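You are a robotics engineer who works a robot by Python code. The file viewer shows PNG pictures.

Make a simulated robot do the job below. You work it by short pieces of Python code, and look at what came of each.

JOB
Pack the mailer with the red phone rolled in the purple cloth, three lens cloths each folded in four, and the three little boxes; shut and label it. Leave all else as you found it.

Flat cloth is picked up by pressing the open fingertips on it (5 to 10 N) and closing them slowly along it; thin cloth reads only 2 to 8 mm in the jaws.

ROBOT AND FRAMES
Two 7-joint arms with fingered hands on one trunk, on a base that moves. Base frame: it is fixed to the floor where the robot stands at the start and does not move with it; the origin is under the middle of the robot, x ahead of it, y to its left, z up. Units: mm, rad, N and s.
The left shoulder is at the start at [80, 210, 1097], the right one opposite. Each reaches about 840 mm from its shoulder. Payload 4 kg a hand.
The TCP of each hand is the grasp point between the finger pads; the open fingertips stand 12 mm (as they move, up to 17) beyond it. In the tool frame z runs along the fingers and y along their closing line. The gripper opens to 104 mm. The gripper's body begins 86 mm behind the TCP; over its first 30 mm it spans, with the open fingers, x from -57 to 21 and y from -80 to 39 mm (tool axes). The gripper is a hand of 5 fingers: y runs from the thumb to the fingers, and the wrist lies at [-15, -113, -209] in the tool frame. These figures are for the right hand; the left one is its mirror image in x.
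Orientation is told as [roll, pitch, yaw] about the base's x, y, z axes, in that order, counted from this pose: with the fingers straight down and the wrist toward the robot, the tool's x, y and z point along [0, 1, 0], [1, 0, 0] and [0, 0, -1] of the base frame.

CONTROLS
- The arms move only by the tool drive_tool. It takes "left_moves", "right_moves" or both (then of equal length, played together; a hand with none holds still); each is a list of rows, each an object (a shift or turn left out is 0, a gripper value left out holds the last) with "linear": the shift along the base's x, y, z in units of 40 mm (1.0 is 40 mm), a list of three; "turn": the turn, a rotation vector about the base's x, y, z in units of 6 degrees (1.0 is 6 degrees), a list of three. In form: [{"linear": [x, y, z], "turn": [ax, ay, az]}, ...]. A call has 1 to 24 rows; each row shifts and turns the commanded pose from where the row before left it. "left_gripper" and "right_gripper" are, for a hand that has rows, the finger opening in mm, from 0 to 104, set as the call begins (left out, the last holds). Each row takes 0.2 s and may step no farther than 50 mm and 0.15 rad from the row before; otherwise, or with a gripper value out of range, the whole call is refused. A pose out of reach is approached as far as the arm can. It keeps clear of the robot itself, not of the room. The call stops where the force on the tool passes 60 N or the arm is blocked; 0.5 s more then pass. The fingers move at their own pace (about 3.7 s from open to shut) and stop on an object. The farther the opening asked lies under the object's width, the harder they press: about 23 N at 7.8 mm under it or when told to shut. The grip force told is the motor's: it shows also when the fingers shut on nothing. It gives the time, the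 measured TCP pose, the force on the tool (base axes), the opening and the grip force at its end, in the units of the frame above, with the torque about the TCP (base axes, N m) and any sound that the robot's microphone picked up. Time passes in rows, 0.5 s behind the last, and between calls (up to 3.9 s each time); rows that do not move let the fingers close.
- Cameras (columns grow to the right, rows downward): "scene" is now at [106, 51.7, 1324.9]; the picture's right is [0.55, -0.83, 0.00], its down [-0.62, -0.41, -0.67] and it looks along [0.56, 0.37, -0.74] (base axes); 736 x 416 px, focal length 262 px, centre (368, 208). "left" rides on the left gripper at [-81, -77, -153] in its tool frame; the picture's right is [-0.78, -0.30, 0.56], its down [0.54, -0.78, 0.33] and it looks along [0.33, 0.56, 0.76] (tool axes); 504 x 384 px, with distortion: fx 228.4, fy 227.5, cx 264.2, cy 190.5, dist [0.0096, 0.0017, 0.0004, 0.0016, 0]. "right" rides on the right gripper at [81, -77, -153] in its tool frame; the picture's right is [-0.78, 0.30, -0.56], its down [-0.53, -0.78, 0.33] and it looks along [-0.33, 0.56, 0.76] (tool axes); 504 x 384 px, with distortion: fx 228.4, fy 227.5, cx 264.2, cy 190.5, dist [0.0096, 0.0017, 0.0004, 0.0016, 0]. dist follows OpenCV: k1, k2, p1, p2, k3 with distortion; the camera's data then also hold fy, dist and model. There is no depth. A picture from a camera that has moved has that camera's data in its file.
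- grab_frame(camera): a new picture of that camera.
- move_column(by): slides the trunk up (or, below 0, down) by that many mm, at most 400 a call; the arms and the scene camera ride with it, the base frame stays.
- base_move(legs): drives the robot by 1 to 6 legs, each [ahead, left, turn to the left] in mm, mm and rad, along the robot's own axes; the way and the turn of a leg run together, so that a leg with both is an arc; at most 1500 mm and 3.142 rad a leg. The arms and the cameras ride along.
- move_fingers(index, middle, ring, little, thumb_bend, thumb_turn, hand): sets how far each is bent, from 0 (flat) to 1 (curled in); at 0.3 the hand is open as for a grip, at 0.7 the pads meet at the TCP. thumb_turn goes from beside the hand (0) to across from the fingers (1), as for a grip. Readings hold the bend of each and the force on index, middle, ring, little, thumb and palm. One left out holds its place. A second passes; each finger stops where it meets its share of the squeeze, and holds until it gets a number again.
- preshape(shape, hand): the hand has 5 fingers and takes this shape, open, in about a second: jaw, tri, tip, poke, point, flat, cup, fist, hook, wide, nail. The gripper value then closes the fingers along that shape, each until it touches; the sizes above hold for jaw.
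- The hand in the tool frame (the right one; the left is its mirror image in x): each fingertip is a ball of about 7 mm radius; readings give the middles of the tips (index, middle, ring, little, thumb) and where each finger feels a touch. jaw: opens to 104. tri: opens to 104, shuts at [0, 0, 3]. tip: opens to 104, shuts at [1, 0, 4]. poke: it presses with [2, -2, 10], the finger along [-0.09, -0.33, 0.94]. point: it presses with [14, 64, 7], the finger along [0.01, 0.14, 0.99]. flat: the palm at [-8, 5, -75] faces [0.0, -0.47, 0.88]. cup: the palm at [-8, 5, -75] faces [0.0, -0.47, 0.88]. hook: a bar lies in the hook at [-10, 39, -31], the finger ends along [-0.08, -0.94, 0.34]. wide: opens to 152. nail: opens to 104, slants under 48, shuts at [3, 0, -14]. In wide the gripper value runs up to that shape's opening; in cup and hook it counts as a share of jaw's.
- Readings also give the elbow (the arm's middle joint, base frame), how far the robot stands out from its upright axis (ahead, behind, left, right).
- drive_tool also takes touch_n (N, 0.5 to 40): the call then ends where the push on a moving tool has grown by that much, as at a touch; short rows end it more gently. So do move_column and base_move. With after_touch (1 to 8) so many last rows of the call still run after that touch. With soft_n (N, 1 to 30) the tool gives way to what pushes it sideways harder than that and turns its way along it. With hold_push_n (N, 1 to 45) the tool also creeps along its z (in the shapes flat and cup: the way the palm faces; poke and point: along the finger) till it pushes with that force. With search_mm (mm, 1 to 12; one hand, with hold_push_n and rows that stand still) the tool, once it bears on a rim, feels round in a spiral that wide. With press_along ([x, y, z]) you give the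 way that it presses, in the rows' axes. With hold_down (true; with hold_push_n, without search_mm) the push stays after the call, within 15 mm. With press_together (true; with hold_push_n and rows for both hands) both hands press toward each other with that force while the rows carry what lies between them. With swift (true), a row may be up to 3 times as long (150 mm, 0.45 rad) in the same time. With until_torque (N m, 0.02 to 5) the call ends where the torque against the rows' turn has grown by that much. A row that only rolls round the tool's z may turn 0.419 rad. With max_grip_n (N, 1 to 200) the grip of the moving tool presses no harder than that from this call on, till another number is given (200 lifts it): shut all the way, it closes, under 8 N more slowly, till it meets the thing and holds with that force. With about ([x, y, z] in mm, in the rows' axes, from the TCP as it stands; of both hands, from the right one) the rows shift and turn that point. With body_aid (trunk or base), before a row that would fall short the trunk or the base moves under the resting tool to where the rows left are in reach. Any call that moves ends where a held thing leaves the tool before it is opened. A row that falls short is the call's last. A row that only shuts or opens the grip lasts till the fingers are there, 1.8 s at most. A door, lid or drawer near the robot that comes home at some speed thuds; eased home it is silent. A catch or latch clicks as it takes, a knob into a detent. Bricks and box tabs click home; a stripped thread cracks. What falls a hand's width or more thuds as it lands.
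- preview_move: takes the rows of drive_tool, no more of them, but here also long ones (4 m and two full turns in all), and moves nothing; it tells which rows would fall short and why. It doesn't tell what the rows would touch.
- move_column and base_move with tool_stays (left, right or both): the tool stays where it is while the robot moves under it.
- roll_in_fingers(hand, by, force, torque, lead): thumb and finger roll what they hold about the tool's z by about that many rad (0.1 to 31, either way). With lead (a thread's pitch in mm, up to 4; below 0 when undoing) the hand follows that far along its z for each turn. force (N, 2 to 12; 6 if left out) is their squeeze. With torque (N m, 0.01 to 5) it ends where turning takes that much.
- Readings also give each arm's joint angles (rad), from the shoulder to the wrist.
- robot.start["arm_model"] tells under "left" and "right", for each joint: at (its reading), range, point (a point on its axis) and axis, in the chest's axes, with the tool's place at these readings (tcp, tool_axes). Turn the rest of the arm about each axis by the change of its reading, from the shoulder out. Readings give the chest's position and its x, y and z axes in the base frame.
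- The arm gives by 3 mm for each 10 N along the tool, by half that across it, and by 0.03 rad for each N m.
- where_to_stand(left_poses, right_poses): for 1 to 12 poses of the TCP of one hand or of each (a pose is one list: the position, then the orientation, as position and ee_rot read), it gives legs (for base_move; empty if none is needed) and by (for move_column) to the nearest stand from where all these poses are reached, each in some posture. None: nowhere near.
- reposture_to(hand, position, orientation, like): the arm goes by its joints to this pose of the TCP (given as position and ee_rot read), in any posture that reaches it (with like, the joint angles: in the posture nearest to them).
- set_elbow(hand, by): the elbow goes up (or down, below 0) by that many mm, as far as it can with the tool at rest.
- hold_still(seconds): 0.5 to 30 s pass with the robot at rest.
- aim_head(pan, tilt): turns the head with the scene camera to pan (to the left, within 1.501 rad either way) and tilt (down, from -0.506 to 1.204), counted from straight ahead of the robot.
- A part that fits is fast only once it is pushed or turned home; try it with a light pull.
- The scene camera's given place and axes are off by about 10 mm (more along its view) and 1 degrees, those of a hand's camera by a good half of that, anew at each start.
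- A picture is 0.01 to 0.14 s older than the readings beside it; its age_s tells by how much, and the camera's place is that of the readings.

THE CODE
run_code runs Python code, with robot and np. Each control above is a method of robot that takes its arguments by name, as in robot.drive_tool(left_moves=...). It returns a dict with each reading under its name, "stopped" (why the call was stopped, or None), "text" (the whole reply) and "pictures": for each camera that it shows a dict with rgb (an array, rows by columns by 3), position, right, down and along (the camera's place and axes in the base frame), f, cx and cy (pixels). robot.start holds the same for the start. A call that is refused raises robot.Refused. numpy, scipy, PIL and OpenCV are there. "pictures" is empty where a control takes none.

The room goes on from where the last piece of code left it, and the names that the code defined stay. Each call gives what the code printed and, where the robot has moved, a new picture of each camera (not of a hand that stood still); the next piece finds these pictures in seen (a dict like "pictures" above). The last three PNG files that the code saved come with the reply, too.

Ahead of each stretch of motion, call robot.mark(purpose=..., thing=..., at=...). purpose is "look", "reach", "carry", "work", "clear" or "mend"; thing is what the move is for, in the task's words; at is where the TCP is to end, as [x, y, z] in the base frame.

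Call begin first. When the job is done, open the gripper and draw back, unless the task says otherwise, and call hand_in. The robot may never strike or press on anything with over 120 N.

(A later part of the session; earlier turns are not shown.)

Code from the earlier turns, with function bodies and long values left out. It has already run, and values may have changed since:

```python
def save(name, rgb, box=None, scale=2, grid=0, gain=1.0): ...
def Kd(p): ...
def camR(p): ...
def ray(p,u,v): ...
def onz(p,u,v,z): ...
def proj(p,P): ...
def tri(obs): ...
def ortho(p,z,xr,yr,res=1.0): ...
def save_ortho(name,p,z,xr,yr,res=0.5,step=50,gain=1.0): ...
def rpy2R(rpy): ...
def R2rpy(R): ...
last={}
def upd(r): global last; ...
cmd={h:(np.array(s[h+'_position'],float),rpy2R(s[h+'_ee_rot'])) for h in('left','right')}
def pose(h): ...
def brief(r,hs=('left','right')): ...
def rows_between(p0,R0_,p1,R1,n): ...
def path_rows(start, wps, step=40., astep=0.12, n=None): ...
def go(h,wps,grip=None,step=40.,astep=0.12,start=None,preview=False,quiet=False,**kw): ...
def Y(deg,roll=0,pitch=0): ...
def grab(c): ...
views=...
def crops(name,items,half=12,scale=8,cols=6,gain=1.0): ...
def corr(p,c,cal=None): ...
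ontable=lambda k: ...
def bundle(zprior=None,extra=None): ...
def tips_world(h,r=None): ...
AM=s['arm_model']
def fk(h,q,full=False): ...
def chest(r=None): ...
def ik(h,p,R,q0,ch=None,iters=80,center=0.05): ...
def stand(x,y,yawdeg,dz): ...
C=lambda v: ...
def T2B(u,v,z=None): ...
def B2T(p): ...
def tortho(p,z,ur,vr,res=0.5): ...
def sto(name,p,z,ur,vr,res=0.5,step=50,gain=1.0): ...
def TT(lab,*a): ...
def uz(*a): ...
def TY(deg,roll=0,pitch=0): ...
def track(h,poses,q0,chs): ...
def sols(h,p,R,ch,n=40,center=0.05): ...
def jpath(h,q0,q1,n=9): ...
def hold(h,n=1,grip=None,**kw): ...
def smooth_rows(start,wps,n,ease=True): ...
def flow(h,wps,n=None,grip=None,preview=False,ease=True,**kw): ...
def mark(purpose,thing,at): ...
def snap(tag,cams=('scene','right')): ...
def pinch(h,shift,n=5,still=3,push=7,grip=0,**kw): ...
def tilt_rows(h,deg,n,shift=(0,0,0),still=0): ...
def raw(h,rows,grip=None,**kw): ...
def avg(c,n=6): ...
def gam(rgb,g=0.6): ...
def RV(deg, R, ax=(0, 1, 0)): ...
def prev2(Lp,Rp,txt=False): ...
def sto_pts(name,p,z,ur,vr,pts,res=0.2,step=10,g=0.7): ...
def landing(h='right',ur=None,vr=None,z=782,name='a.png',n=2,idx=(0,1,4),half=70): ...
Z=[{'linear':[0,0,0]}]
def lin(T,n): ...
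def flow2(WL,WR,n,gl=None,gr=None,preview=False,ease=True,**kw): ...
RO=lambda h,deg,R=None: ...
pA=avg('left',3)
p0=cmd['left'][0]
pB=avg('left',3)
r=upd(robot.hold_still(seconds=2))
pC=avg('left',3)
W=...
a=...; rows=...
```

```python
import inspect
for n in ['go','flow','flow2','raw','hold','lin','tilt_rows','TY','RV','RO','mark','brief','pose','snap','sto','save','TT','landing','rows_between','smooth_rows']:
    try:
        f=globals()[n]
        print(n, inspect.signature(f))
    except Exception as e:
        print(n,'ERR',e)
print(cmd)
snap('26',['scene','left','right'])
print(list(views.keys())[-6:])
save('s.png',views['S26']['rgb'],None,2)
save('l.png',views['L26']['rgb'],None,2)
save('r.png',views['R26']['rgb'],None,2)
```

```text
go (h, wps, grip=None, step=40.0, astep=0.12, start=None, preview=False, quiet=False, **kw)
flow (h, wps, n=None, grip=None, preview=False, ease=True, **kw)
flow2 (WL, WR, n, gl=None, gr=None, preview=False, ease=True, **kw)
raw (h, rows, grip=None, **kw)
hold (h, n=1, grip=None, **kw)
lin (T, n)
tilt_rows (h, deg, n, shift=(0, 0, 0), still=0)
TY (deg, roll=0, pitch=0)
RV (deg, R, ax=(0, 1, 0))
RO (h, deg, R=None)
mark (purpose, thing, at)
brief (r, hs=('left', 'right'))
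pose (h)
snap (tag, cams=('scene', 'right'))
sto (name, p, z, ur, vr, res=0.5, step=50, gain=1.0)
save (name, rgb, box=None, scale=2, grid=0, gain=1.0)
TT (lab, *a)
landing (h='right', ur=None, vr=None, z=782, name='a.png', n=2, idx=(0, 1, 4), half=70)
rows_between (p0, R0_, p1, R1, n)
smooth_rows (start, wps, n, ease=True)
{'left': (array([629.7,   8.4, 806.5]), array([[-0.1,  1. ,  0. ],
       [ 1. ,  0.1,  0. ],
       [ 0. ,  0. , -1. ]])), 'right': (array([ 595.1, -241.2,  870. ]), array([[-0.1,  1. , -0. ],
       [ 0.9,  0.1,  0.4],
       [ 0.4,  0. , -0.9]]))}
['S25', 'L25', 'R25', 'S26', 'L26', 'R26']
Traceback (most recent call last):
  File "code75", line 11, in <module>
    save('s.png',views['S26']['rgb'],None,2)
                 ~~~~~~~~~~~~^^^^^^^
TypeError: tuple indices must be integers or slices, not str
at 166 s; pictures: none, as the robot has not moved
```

```python
v=views['S26']; print(type(v),len(v),[type(x) for x in v], v[1] if isinstance(v[1],str) else '')
print(v[0].keys() if isinstance(v[0],dict) else '')
import dis
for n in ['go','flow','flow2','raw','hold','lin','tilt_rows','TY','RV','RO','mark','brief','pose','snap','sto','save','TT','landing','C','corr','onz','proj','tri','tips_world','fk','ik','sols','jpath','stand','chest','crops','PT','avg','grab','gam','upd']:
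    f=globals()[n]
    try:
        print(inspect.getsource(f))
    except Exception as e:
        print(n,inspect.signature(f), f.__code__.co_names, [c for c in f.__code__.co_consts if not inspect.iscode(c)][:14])
```

```text
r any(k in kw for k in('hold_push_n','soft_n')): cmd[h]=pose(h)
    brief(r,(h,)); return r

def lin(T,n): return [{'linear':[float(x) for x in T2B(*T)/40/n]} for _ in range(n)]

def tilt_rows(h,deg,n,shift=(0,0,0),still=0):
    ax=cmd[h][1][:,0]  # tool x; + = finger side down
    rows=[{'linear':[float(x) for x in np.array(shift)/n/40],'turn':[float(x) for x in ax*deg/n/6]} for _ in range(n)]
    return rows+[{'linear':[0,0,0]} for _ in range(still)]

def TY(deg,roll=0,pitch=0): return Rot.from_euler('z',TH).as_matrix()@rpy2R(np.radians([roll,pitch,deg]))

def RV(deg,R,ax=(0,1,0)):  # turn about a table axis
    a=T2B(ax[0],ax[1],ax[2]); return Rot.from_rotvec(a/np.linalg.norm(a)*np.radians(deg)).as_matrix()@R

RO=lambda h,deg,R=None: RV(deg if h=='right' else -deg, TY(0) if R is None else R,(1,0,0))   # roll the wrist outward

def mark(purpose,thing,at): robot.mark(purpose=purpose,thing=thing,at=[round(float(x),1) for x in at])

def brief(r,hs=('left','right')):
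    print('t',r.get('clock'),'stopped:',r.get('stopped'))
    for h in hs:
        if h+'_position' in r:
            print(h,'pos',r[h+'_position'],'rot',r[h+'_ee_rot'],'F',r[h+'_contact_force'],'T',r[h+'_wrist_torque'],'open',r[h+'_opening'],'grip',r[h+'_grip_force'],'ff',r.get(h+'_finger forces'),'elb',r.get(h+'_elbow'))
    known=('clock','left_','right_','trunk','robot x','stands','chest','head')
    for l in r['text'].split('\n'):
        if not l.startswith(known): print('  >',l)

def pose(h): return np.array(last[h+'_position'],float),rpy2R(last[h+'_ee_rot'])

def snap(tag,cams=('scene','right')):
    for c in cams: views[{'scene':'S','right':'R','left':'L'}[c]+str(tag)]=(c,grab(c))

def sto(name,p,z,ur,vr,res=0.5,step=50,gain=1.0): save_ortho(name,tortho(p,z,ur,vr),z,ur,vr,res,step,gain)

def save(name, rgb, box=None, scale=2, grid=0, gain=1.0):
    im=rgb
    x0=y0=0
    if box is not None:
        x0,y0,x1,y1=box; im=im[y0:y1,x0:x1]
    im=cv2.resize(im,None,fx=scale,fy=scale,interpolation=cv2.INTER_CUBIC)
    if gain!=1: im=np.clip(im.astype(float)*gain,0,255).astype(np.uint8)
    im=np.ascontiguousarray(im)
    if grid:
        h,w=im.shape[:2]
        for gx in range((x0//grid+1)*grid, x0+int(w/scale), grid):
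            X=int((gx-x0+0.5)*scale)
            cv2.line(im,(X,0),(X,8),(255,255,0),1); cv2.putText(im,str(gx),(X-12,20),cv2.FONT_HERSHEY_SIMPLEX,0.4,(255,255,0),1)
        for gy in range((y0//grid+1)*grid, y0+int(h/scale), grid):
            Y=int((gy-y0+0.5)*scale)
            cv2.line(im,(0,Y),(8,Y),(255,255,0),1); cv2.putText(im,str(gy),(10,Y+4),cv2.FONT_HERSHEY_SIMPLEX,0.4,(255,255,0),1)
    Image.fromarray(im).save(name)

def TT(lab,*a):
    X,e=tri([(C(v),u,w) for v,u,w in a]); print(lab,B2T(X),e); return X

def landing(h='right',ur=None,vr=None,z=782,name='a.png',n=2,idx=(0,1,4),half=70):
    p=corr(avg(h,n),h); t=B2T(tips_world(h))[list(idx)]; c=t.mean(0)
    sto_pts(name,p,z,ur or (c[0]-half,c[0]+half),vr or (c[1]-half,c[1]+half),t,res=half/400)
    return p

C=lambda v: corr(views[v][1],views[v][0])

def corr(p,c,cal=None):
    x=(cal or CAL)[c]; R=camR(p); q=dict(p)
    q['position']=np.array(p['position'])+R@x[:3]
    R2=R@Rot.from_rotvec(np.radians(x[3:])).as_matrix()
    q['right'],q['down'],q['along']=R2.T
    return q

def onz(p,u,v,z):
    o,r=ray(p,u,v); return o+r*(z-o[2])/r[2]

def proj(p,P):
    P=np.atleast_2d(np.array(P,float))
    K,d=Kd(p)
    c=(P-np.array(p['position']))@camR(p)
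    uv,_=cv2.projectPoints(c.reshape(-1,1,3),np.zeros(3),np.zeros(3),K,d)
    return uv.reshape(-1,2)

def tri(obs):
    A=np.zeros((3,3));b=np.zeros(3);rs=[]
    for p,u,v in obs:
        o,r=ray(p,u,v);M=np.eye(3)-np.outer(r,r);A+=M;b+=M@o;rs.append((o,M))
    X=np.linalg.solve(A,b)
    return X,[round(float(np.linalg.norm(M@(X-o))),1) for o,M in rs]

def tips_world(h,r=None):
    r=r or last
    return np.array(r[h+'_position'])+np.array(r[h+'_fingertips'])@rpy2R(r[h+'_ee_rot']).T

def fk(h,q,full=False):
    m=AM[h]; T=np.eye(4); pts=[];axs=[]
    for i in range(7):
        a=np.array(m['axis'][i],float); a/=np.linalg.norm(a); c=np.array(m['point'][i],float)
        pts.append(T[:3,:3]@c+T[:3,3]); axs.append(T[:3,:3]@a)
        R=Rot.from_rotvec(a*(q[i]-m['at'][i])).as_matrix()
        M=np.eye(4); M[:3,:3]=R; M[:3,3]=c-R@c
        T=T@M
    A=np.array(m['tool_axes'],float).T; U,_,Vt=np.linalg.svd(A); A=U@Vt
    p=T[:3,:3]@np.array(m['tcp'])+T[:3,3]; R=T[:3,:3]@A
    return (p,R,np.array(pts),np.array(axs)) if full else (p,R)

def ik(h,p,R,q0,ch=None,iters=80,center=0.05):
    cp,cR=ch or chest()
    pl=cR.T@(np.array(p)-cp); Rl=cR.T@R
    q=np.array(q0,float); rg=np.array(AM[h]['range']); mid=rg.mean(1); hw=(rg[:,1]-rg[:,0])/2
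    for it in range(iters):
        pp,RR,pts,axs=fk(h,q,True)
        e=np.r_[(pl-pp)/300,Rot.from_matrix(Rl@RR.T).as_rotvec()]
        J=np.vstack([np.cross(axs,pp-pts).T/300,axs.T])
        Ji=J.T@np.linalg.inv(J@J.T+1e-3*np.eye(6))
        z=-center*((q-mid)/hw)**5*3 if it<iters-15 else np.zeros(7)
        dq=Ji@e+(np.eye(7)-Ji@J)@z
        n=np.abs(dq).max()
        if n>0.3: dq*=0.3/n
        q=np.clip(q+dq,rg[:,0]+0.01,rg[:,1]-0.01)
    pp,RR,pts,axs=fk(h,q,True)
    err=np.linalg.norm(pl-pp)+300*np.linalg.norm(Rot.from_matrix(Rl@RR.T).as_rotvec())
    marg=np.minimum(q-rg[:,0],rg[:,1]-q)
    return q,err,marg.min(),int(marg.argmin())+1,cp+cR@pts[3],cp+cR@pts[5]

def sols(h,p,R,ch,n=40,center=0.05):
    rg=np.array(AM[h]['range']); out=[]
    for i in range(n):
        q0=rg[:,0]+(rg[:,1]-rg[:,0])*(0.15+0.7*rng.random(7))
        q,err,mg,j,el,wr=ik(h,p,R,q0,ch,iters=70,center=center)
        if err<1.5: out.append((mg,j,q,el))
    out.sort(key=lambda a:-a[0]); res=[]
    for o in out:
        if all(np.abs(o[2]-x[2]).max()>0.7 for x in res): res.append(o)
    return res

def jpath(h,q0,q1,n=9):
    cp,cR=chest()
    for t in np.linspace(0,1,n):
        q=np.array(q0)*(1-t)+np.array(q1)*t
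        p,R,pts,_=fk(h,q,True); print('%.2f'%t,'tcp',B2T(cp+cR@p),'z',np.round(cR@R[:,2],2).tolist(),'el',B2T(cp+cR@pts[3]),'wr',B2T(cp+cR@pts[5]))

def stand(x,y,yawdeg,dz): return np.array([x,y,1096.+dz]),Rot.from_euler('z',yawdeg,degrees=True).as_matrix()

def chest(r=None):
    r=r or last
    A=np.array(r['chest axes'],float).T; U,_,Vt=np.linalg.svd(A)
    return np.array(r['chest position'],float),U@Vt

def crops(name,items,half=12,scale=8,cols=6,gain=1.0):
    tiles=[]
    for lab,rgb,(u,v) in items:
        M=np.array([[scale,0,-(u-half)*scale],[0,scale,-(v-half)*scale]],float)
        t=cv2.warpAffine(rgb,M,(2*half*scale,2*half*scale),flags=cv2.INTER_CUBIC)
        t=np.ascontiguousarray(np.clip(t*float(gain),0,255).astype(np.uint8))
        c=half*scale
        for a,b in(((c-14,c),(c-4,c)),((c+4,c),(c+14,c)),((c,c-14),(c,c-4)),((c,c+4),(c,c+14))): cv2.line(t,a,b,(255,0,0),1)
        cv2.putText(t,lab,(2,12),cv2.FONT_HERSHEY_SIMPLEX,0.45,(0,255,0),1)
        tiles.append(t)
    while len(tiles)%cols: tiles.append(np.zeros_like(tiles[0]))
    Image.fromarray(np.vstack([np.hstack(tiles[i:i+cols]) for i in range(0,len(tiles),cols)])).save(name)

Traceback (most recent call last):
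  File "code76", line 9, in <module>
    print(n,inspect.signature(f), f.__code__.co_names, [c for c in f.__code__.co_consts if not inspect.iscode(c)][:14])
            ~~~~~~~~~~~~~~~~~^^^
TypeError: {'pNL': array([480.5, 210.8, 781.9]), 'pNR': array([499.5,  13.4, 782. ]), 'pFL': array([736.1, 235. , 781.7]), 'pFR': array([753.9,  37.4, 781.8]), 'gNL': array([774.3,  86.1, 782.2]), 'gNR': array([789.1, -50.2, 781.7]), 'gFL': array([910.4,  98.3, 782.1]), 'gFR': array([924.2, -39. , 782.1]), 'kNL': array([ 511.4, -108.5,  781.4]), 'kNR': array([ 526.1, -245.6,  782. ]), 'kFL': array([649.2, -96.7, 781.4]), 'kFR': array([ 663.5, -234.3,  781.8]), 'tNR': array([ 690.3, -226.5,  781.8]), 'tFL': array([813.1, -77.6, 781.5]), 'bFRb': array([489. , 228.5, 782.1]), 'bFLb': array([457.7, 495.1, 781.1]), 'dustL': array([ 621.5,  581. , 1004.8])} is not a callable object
at 166 s; pictures: none, as the robot has not moved
```

```python
save('s.png',views['S26'][1]['rgb'],None,2)
save('l.png',views['L26'][1]['rgb'],None,2)
save('r.png',views['R26'][1]['rgb'],None,2)
```

```text
at 166 s; pictures: s.png, l.png, r.png
```

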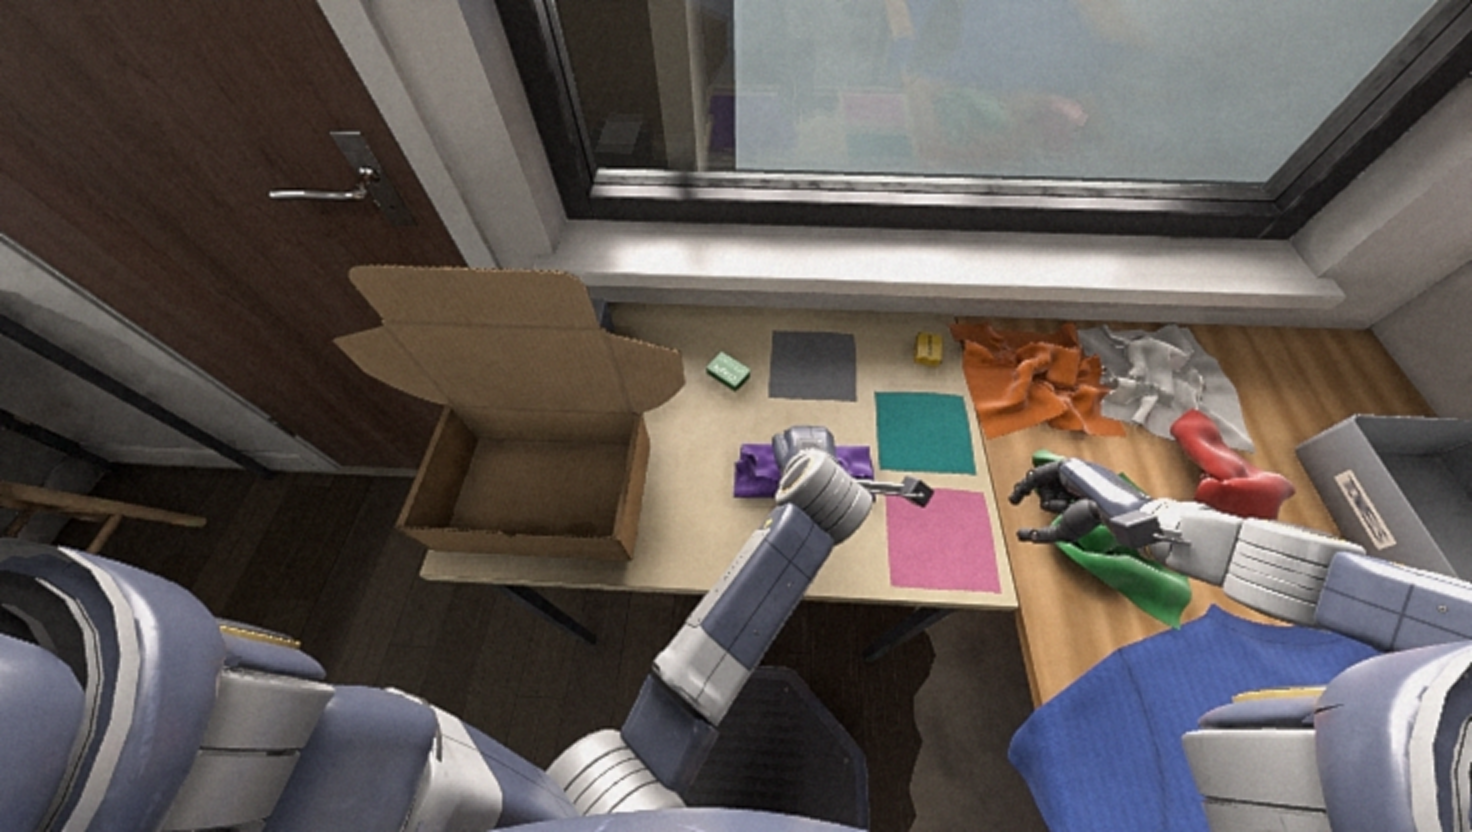

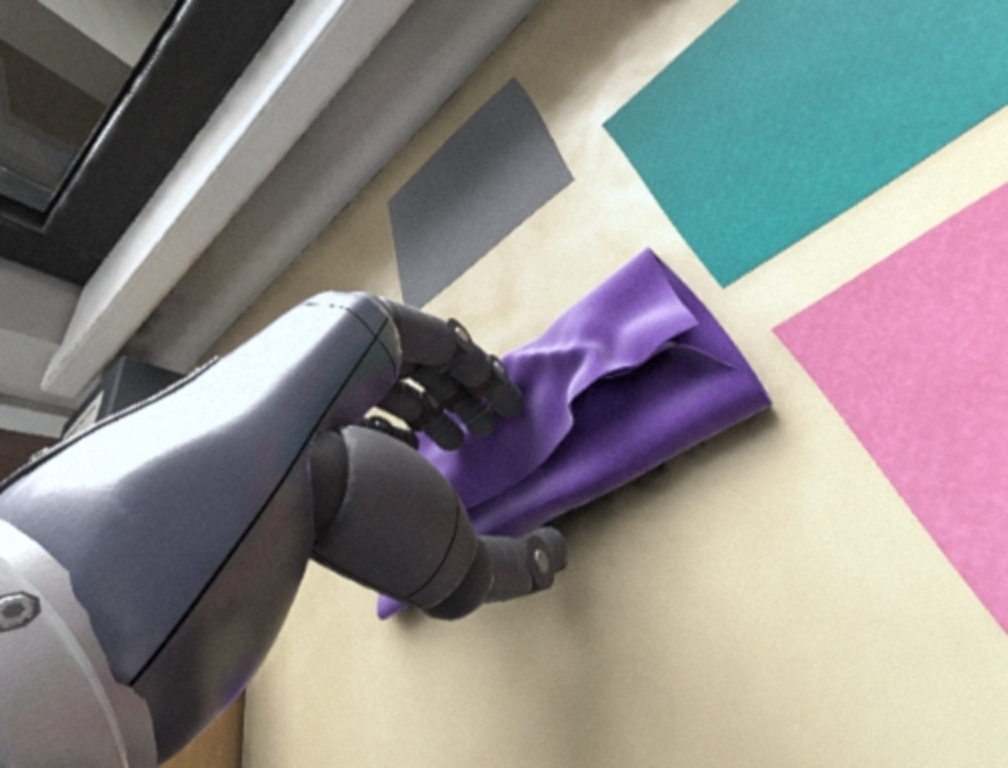

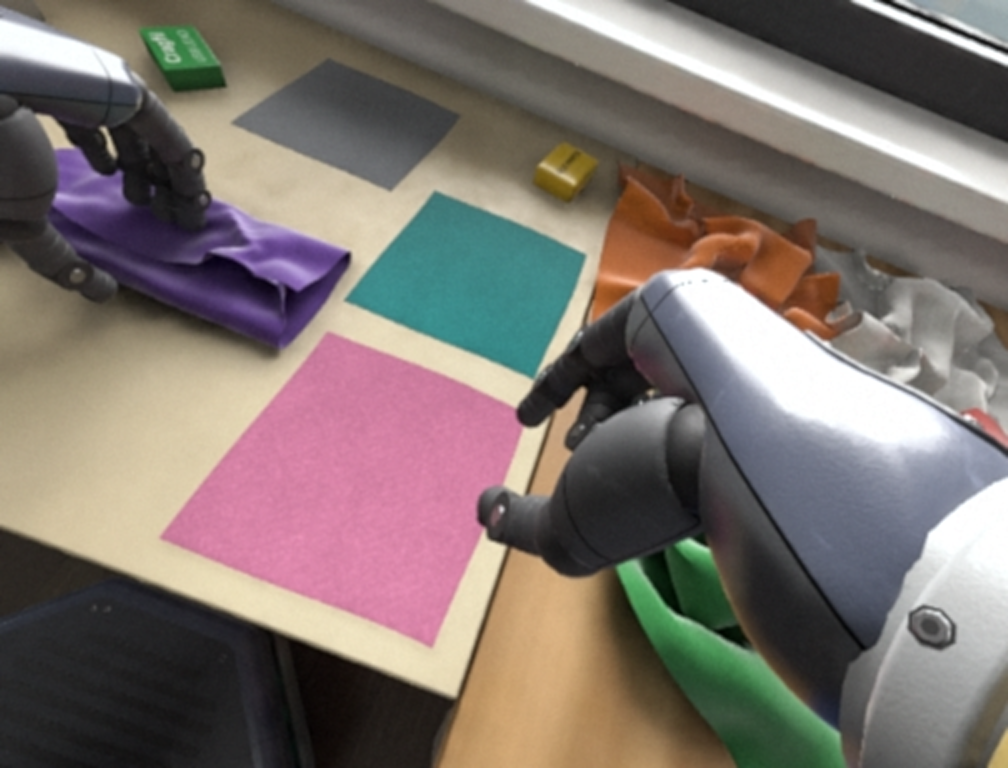

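```python
print(last['left_fingertips'],last['left_opening'])
print(B2T(tips_world('left')))
sto('a.png',C('R26'),790,(560,760),(-200,100),0.35,20)
pr=T2B(474,-179,830); 
for yaw in (90,75,60):
    for s in sols('right',pr,TY(yaw),chest(),n=25): print(yaw,round(s[0],2),s[1],np.round(s[2],2).tolist(),B2T(s[3]))
print(last['right_joint angles'])
for yaw in (90,70):
    flow('right',[(T2B(520,-230,880),TY(yaw/2)),(pr,TY(yaw))],n=16,preview=True)
print(AM['right']['range'])
```

```text
[[-6.2, 32.0, 3.9], [11.8, 32.5, 3.6], [28.5, 32.3, 0.3], [43.1, 34.4, -12.0], [-0.1, -33.3, 3.0]] 49.2
[[659.5 -65.7 800.7]
 [659.7 -47.7 801. ]
 [659.2 -31.  804.4]
 [661.  -16.4 816.7]
 [594.1 -60.6 801. ]]
90 0.52 2 [-1.15, -0.63, 1.07, 1.91, 1.18, -1.47, -1.43] [ 195.3 -354.8 1022.4]
90 0.49 2 [-1.18, -0.66, 1.07, 1.91, -1.94, 1.43, 1.72] [ 197.2 -364.2 1028.3]
90 0.32 3 [1.55, 1.16, -2.25, 1.91, 1.59, -0.85, -1.31] [ 277.6 -474.7 1151.2]
90 0.25 3 [1.45, 1.27, -2.32, 1.91, -1.44, 0.71, 1.82] [ 307.4 -484.4 1182.8]
90 0.2 3 [-0.47, 1.34, 2.37, 1.91, 2.06, 1.59, -0.12] [ 543.6  -47.8 1205.1]
90 0.1 6 [-0.22, -0.19, 0.58, 1.91, 0.75, -1.91, -1.74] [ 212.1 -198.8  968.5]
90 0.05 7 [-0.36, 1.44, 2.45, 1.91, -1.19, -1.45, 2.95] [ 563.2  -78.2 1236.7]
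90 0.05 6 [0.22, -0.16, 0.21, 1.91, -2.47, 1.96, 1.34] [ 222.1 -174.6  966.8]
90 0.01 6 [0.6, -0.16, -0.13, 1.91, 0.6, -2.0, -1.86] [ 230.3 -157.4  966.8]
75 0.58 2 [-0.85, -0.58, 0.9, 1.98, -2.08, 1.41, 1.83] [ 160.2 -313.5 1014.4]
75 0.55 2 [-0.88, -0.6, 0.91, 1.98, 1.08, -1.38, -1.3] [ 160.6 -321.9 1018.4]
75 0.28 6 [-0.14, -0.3, 0.51, 1.98, 0.8, -1.72, -1.55] [ 180.2 -198.   978.7]
75 0.19 3 [1.57, 1.25, -2.37, 1.98, 1.5, -0.58, -1.03] [ 271.7 -483.  1176.9]
75 0.19 3 [1.56, 1.26, -2.38, 1.98, -1.63, 0.56, 2.12] [ 276.  -484.3 1180.8]
75 0.12 3 [-0.41, 1.36, 2.45, 1.98, 2.19, 1.56, -0.06] [ 554.5  -66.  1212.3]
60 0.52 4 [-0.38, -0.51, 0.62, 2.05, 0.89, -1.4, -1.25] [ 134.6 -242.3 1004.9]
60 0.52 4 [-0.38, -0.5, 0.62, 2.05, -2.25, 1.4, 1.89] [ 134.7 -241.6 1004.7]
60 0.08 6 [-1.21, 0.71, 2.37, 2.05, 0.02, -1.93, -2.23] [ 346.1    3.9 1041.7]
60 0.04 3 [-0.38, 1.35, 2.52, 2.05, 2.37, 1.56, 0.03] [ 558.2  -74.2 1211.5]
60 0.03 3 [1.48, 1.37, -2.54, 2.05, 1.01, -0.26, -0.29] [ 300.8 -491.4 1215. ]
[1.576, 1.59, -2.466, 1.841, 0.195, 0.056, 1.616]
16 rows, max step 14 mm 0.113 rad: every row is in reach
16 rows, max step 14 mm 0.090 rad: every row is in reach
[[-1.8675, 1.8675], [-1.15192, 2.16421], [-2.56563, 2.56563], [0.03491, 2.56563], [-2.86234, 2.86234], [-2.00713, 2.00713], [-3.00197, 3.00197]]
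at 166 s; pictures: scene, a.png
```

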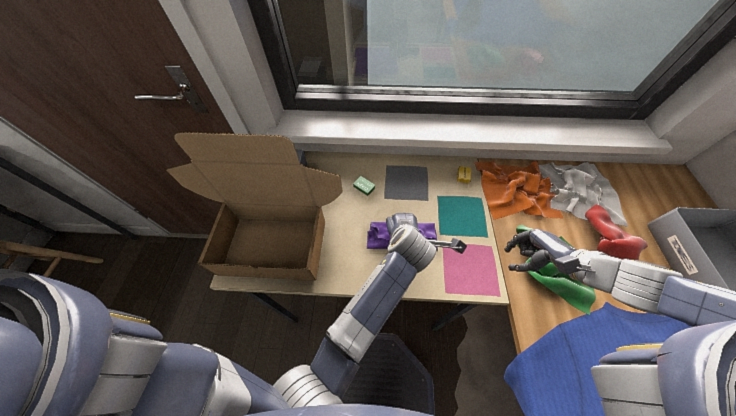

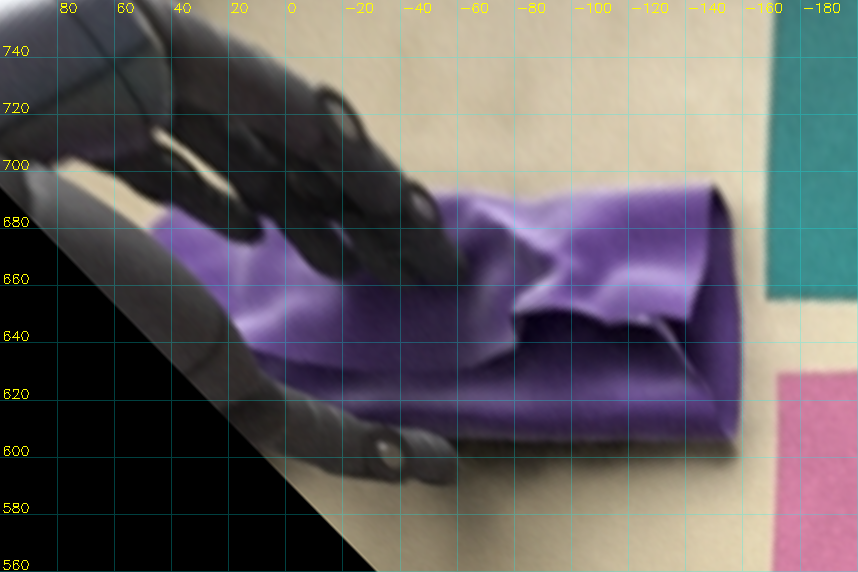

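```python
Rl=TY(1)
mark('mend','red phone rolled in the purple cloth',T2B(652,-60,792))
flow('left',[(T2B(630,-60,818),Rl),(T2B(645,-60,822),Rl),(T2B(651.5,-60,812),Rl)],n=9,grip=104)
print(B2T(tips_world('left')))
snap('27',['scene','left','right'])
save('l.png',views['L27'][1]['rgb'],(150,80,450,340),3)
save('r.png',views['R27'][1]['rgb'],(0,0,250,220),4)
```

```text
t 168.4 stopped: None
left pos [654.0, 12.9, 809.6] rot [0.005, 0.0, 0.126] F [-1.0, -0.5, 1.3] T [0.11, -0.13, -0.11] open 96.8 grip 0.1 ff [0.0, 0.0, 0.1, 0.0, 0.0, 0.0] elb [259.0, 122.0, 993.0]
  > left joints allow a turn about the tool's z of: [1.222, -1.047]
   T: [651.5 -58.9 809.6] q [1.58, -0.504, -2.042, 1.356, -0.803, -1.049, 0.613]
[[711.3 -63.8 807.2]
 [710.1 -47.1 805.4]
 [711.5 -29.6 808.7]
 [707.7 -14.9 828.2]
 [592.2 -59.4 808.1]]
at 169 s; pictures: scene, left, l.png, r.png
```

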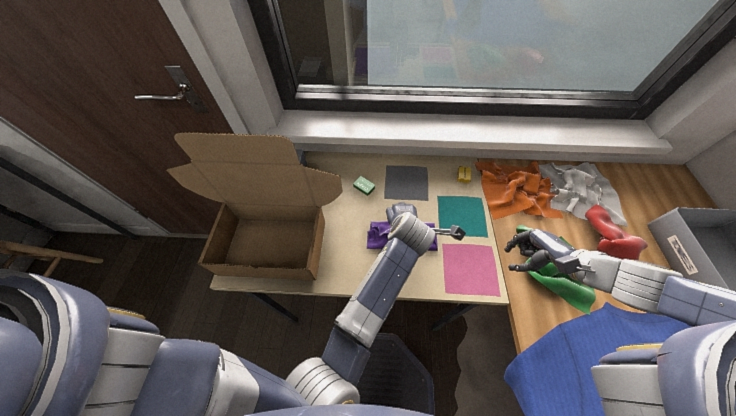

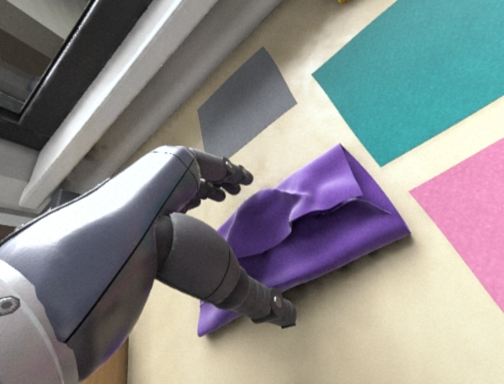

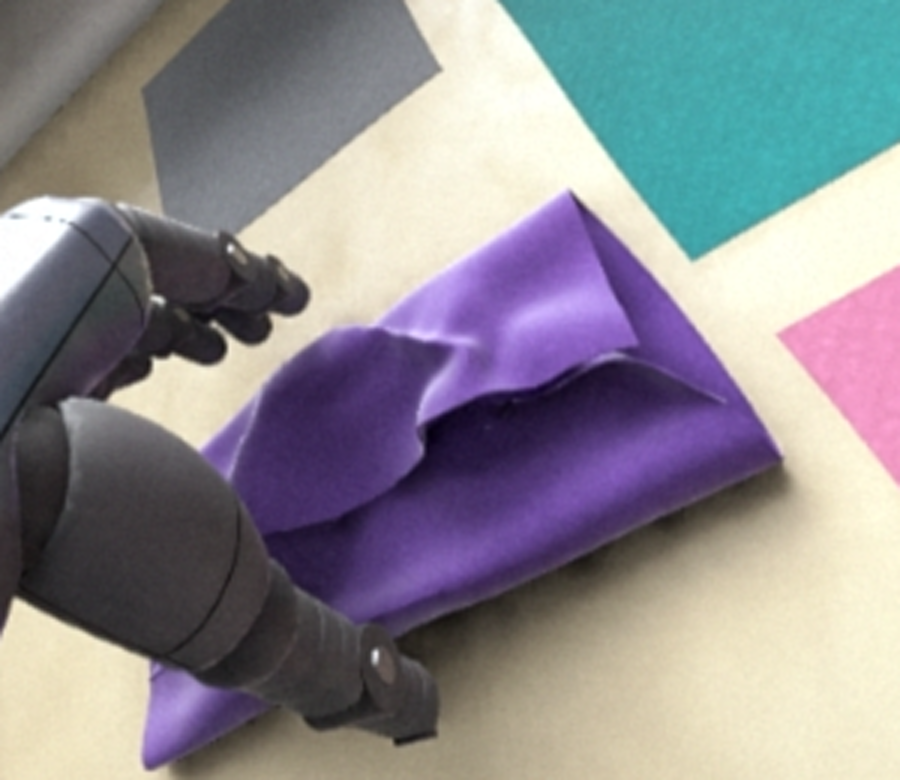

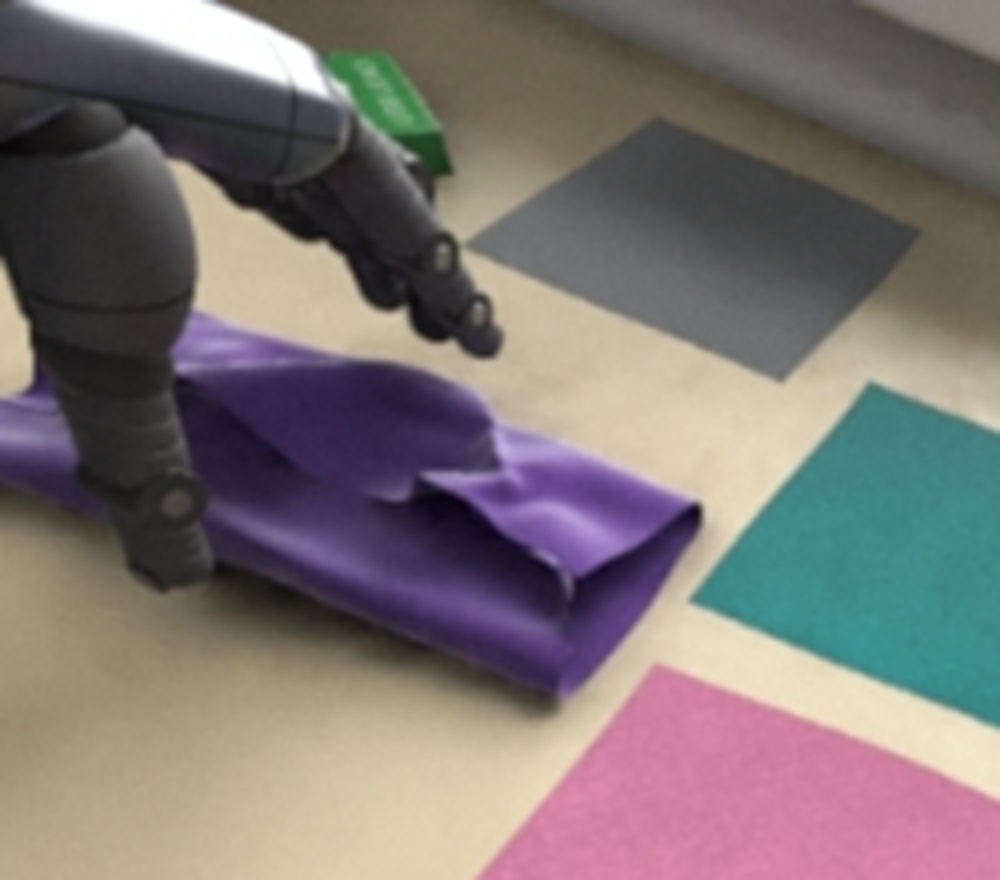

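```python
print(pose('left')[0]-cmd['left'][0])
mark('reach','red phone rolled in the purple cloth',T2B(651.5,-60,791.5))
flow('left',[(T2B(651.5,-60,792),Rl)],n=4,touch_n=6)
hold('left',8,grip=55,max_grip_n=6)
print(B2T(last['left_position']),B2T(tips_world('left')),last['left_touch'] if 'left_touch' in last else None)
snap('28',['scene','left','right'])
save('l.png',views['L28'][1]['rgb'],(150,80,450,340),3)
save('r.png',views['R28'][1]['rgb'],(0,0,250,220),4)
```

```text
[-0.1  1.  -2.4]
t 170.1 stopped: None
left pos [654.3, 12.9, 791.3] rot [0.005, -0.005, 0.126] F [-2.3, 0.3, 3.4] T [0.15, -0.39, -0.09] open 96.8 grip 0.0 ff [0.0, 2.8, 0.0, 0.0, 0.1, 0.0] elb [258.0, 125.0, 992.0]
  > left joints allow a turn about the tool's z of: [1.047, -1.047]
   T: [651.8 -59.  791.3] q [1.58, -0.494, -2.025, 1.304, -0.819, -0.991, 0.648]
t 172.8 stopped: None
left pos [655.0, 12.8, 791.3] rot [0.005, -0.007, 0.124] F [-0.5, 0.8, 3.0] T [0.06, -0.47, -0.12] open 68.5 grip 5.8 ff [1.2, 1.8, 0.3, 0.0, 0.4, 0.0] elb [258.0, 125.0, 992.0]
  > left joints allow a turn about the tool's z of: [1.047, -1.047]
[652.4 -59.2 791.3] [[691.9 -64.4 787.9]
 [691.  -47.9 787.9]
 [689.4 -30.8 791.4]
 [686.8 -16.1 804.1]
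 [605.6 -60.5 787.8]] [[-9.8, 41.9, 10.6], [6.9, 37.9, 12.1], None, None, [-1.0, -40.0, 2.4]]
at 173 s; pictures: scene, left, l.png, r.png
```

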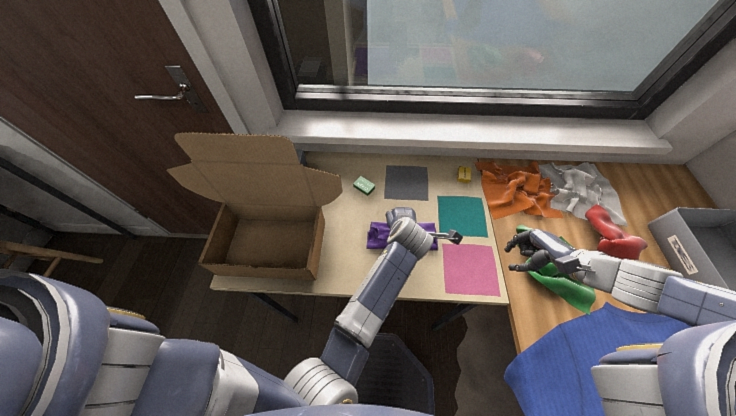

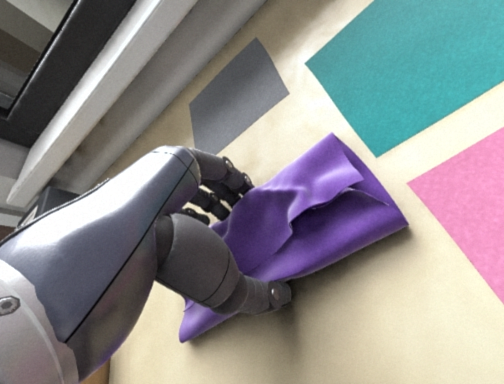

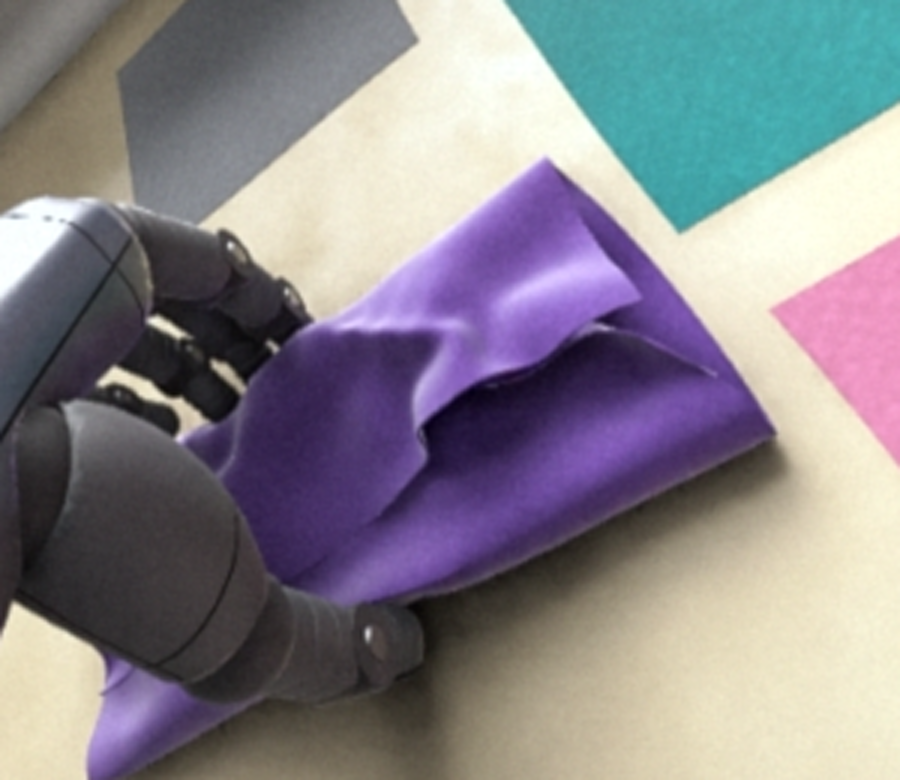

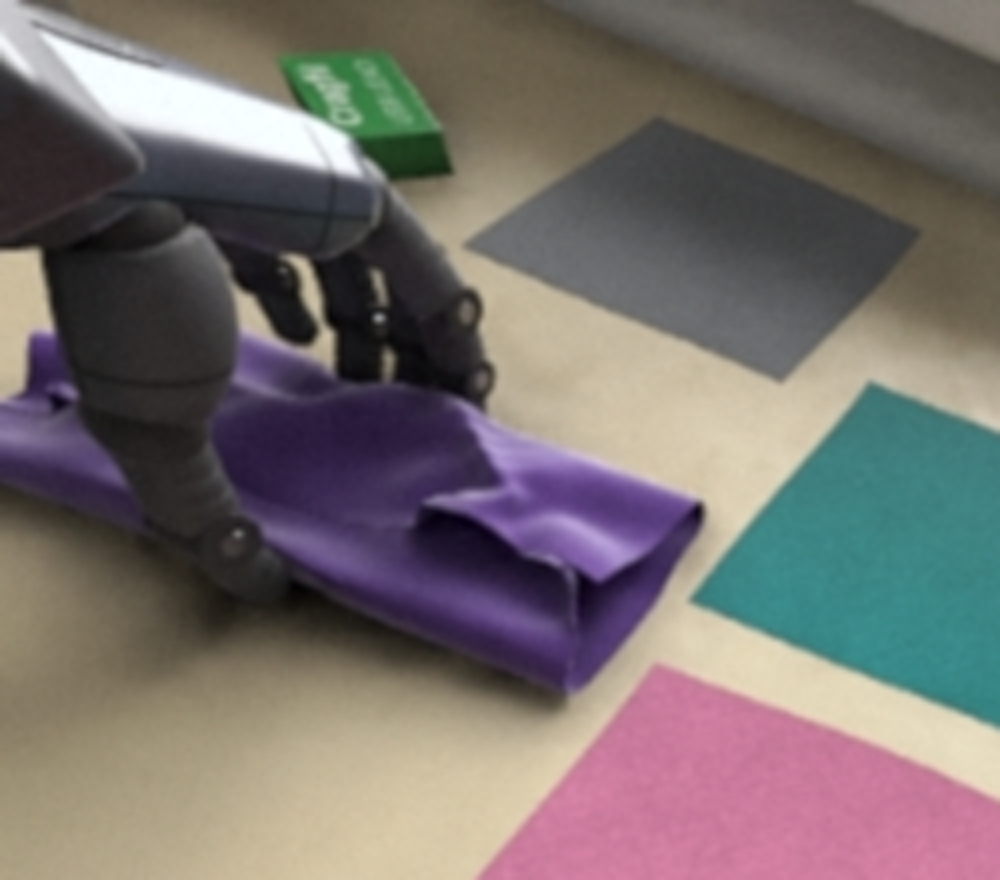

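```python
r=upd(robot.preshape(shape='point',hand='right')); brief(r,('right',)); print(last['right_fingertips'])
cmd['left']=(T2B(652,-60,792),Rl)
WL=[(T2B(494,-60,792),Rl)]
WR=[(T2B(510,-275,865),RV(10,TY(45),(1,0,0))),(T2B(474,-240,845),RV(8,TY(90),(1,0,0)))]
print(RV(8,TY(90),(1,0,0))[:,2])
ok=flow2(WL,WR,17,preview=True)
```

```text
t 174.4 stopped: None
right pos [595.1, -240.9, 869.3] rot [0.386, -0.002, 0.112] F [1.8, -2.3, -0.2] T [0.21, 0.3, 0.33] open 0.0 grip 0.1 ff [0.1, 0.0, 0.0, 0.0, 0.0, 0.0] elb [324.0, -457.0, 1282.0]
[[13.4, 65.9, -2.0], [-10.4, -6.7, -55.0], [-25.5, -9.7, -60.3], [-37.5, -9.8, -61.2], [18.4, 34.4, -26.7]]
[-0.   0.1 -1. ]
max step 10 mm 0.102 rad: every row is in reach
at 174 s; pictures: scene, right
```

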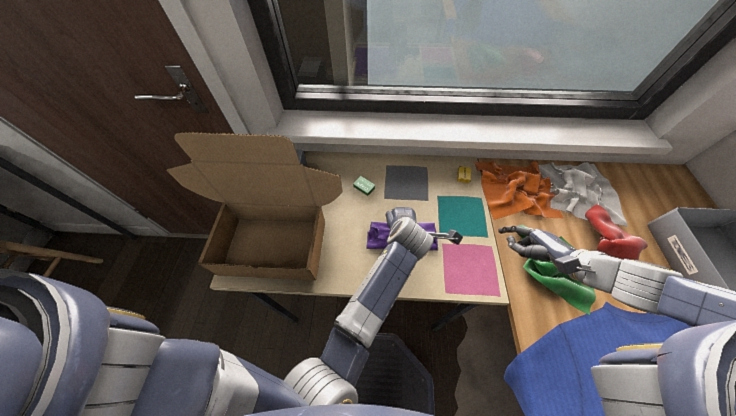

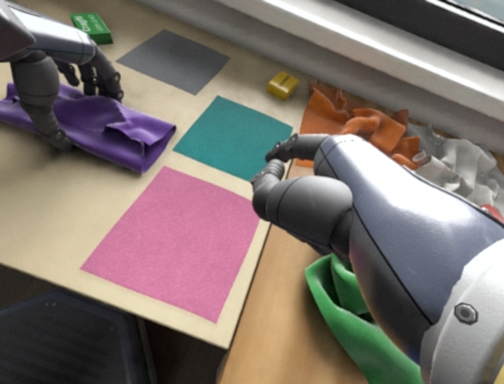

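```python
mark('carry','red phone rolled in the purple cloth',T2B(494,-60,792))
flow2(WL,WR,17)
print(B2T(tips_world('left')),last['left_touch'])
print(B2T(tips_world('right')))
snap('29',['scene','left','right'])
save('l.png',views['L29'][1]['rgb'],(150,80,450,384),3)
save('r.png',views['R29'][1]['rgb'],None,2)
```

```text
t 178.2 stopped: None
left pos [499.1, -3.8, 791.1] rot [0.005, -0.01, 0.126] F [-0.2, 0.4, 4.6] T [0.06, -0.58, -0.11] open 68.5 grip 6.0 ff [1.9, 2.5, 0.3, 0.0, 0.4, 0.0] elb [233.0, 255.0, 961.0]
right pos [497.4, -186.4, 844.3] rot [-0.002, -0.143, 1.677] F [-0.1, -0.3, 2.4] T [-0.34, -0.1, 0.13] open 0.0 grip 0.0 ff [0.0, 0.0, 0.0, 0.0, 0.0, 0.0] elb [366.0, -452.0, 1257.0]
  > left joints allow a turn about the tool's z of: [1.745, -2.443]
  > right joints allow a turn about the tool's z of: [0.698, -3.665]
   left T: [495.7 -58.5 791.1] q [0.787, -0.096, -1.955, 1.597, -0.702, -1.389, 1.216]
   right T: [ 473.9 -239.9  844.3] q [1.436, 1.508, -2.454, 1.742, -0.639, 0.733, 1.073]
[[535.1 -63.7 787.9]
 [534.2 -47.2 787.8]
 [532.5 -30.1 791.3]
 [529.9 -15.5 804. ]
 [449.8 -60.6 787.4]] [[-10.2, 41.7, 11.1], [7.2, 37.7, 10.5], None, None, [-1.5, -38.9, 2.8]]
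[[ 459.9 -177.2  853. ]
 [ 482.8 -255.1  901.2]
 [ 499.2 -257.6  906. ]
 [ 510.4 -260.1  909.1]
 [ 455.7 -213.5  875.9]]
at 178 s; pictures: scene, right, left, l.png, r.png
```

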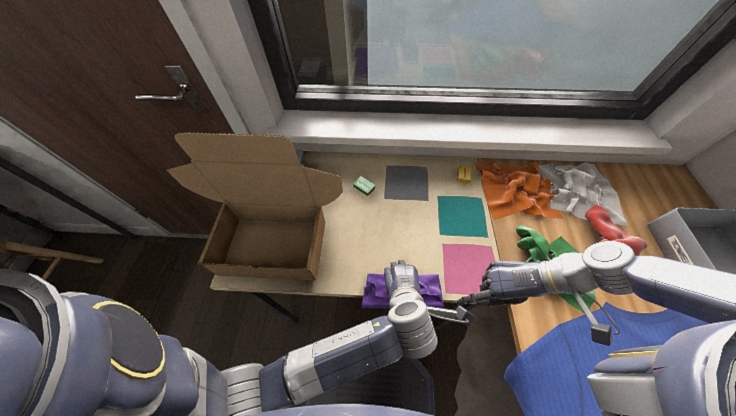

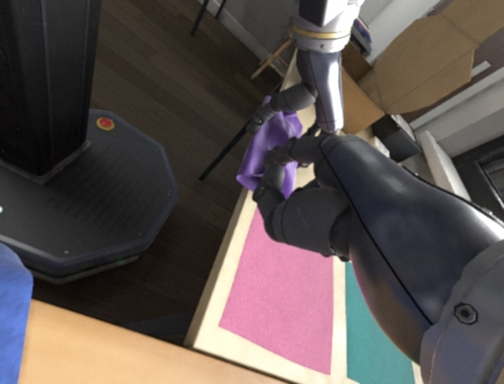

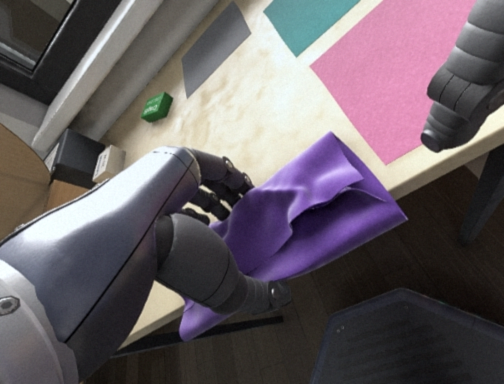

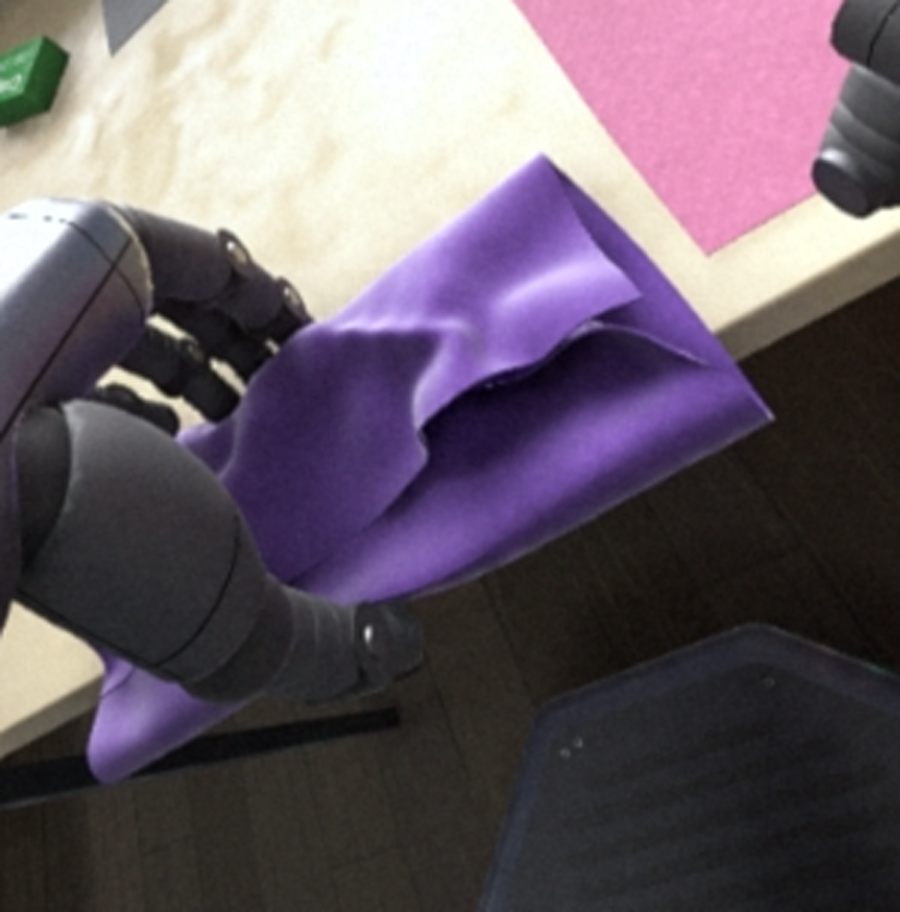

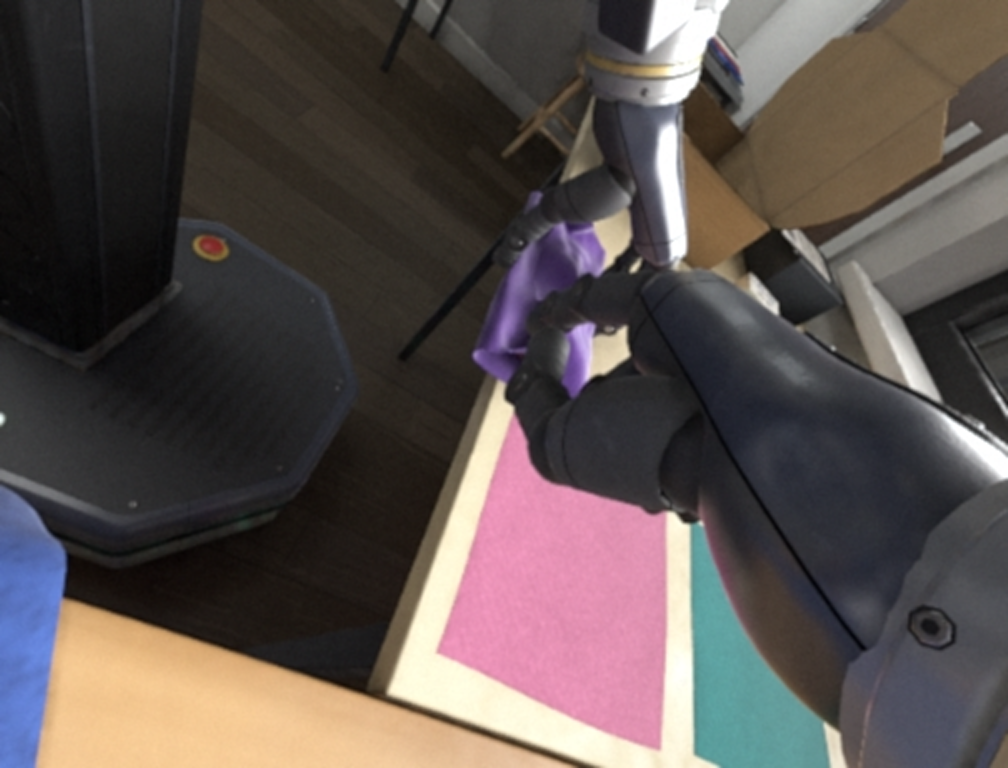

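```python
pL=corr(avg('left',4),'left')
sto('a.png',pL,780,(430,570),(-220,60),0.3,20)
pR=corr(avg('right',4),'right')
sto('b.png',pR,780,(430,570),(-330,60),0.4,20)
sto('c.png',pL,790,(430,570),(-220,60),0.3,20,gain=1.5)
```

```text
at 178 s; pictures: a.png, b.png, c.png
```

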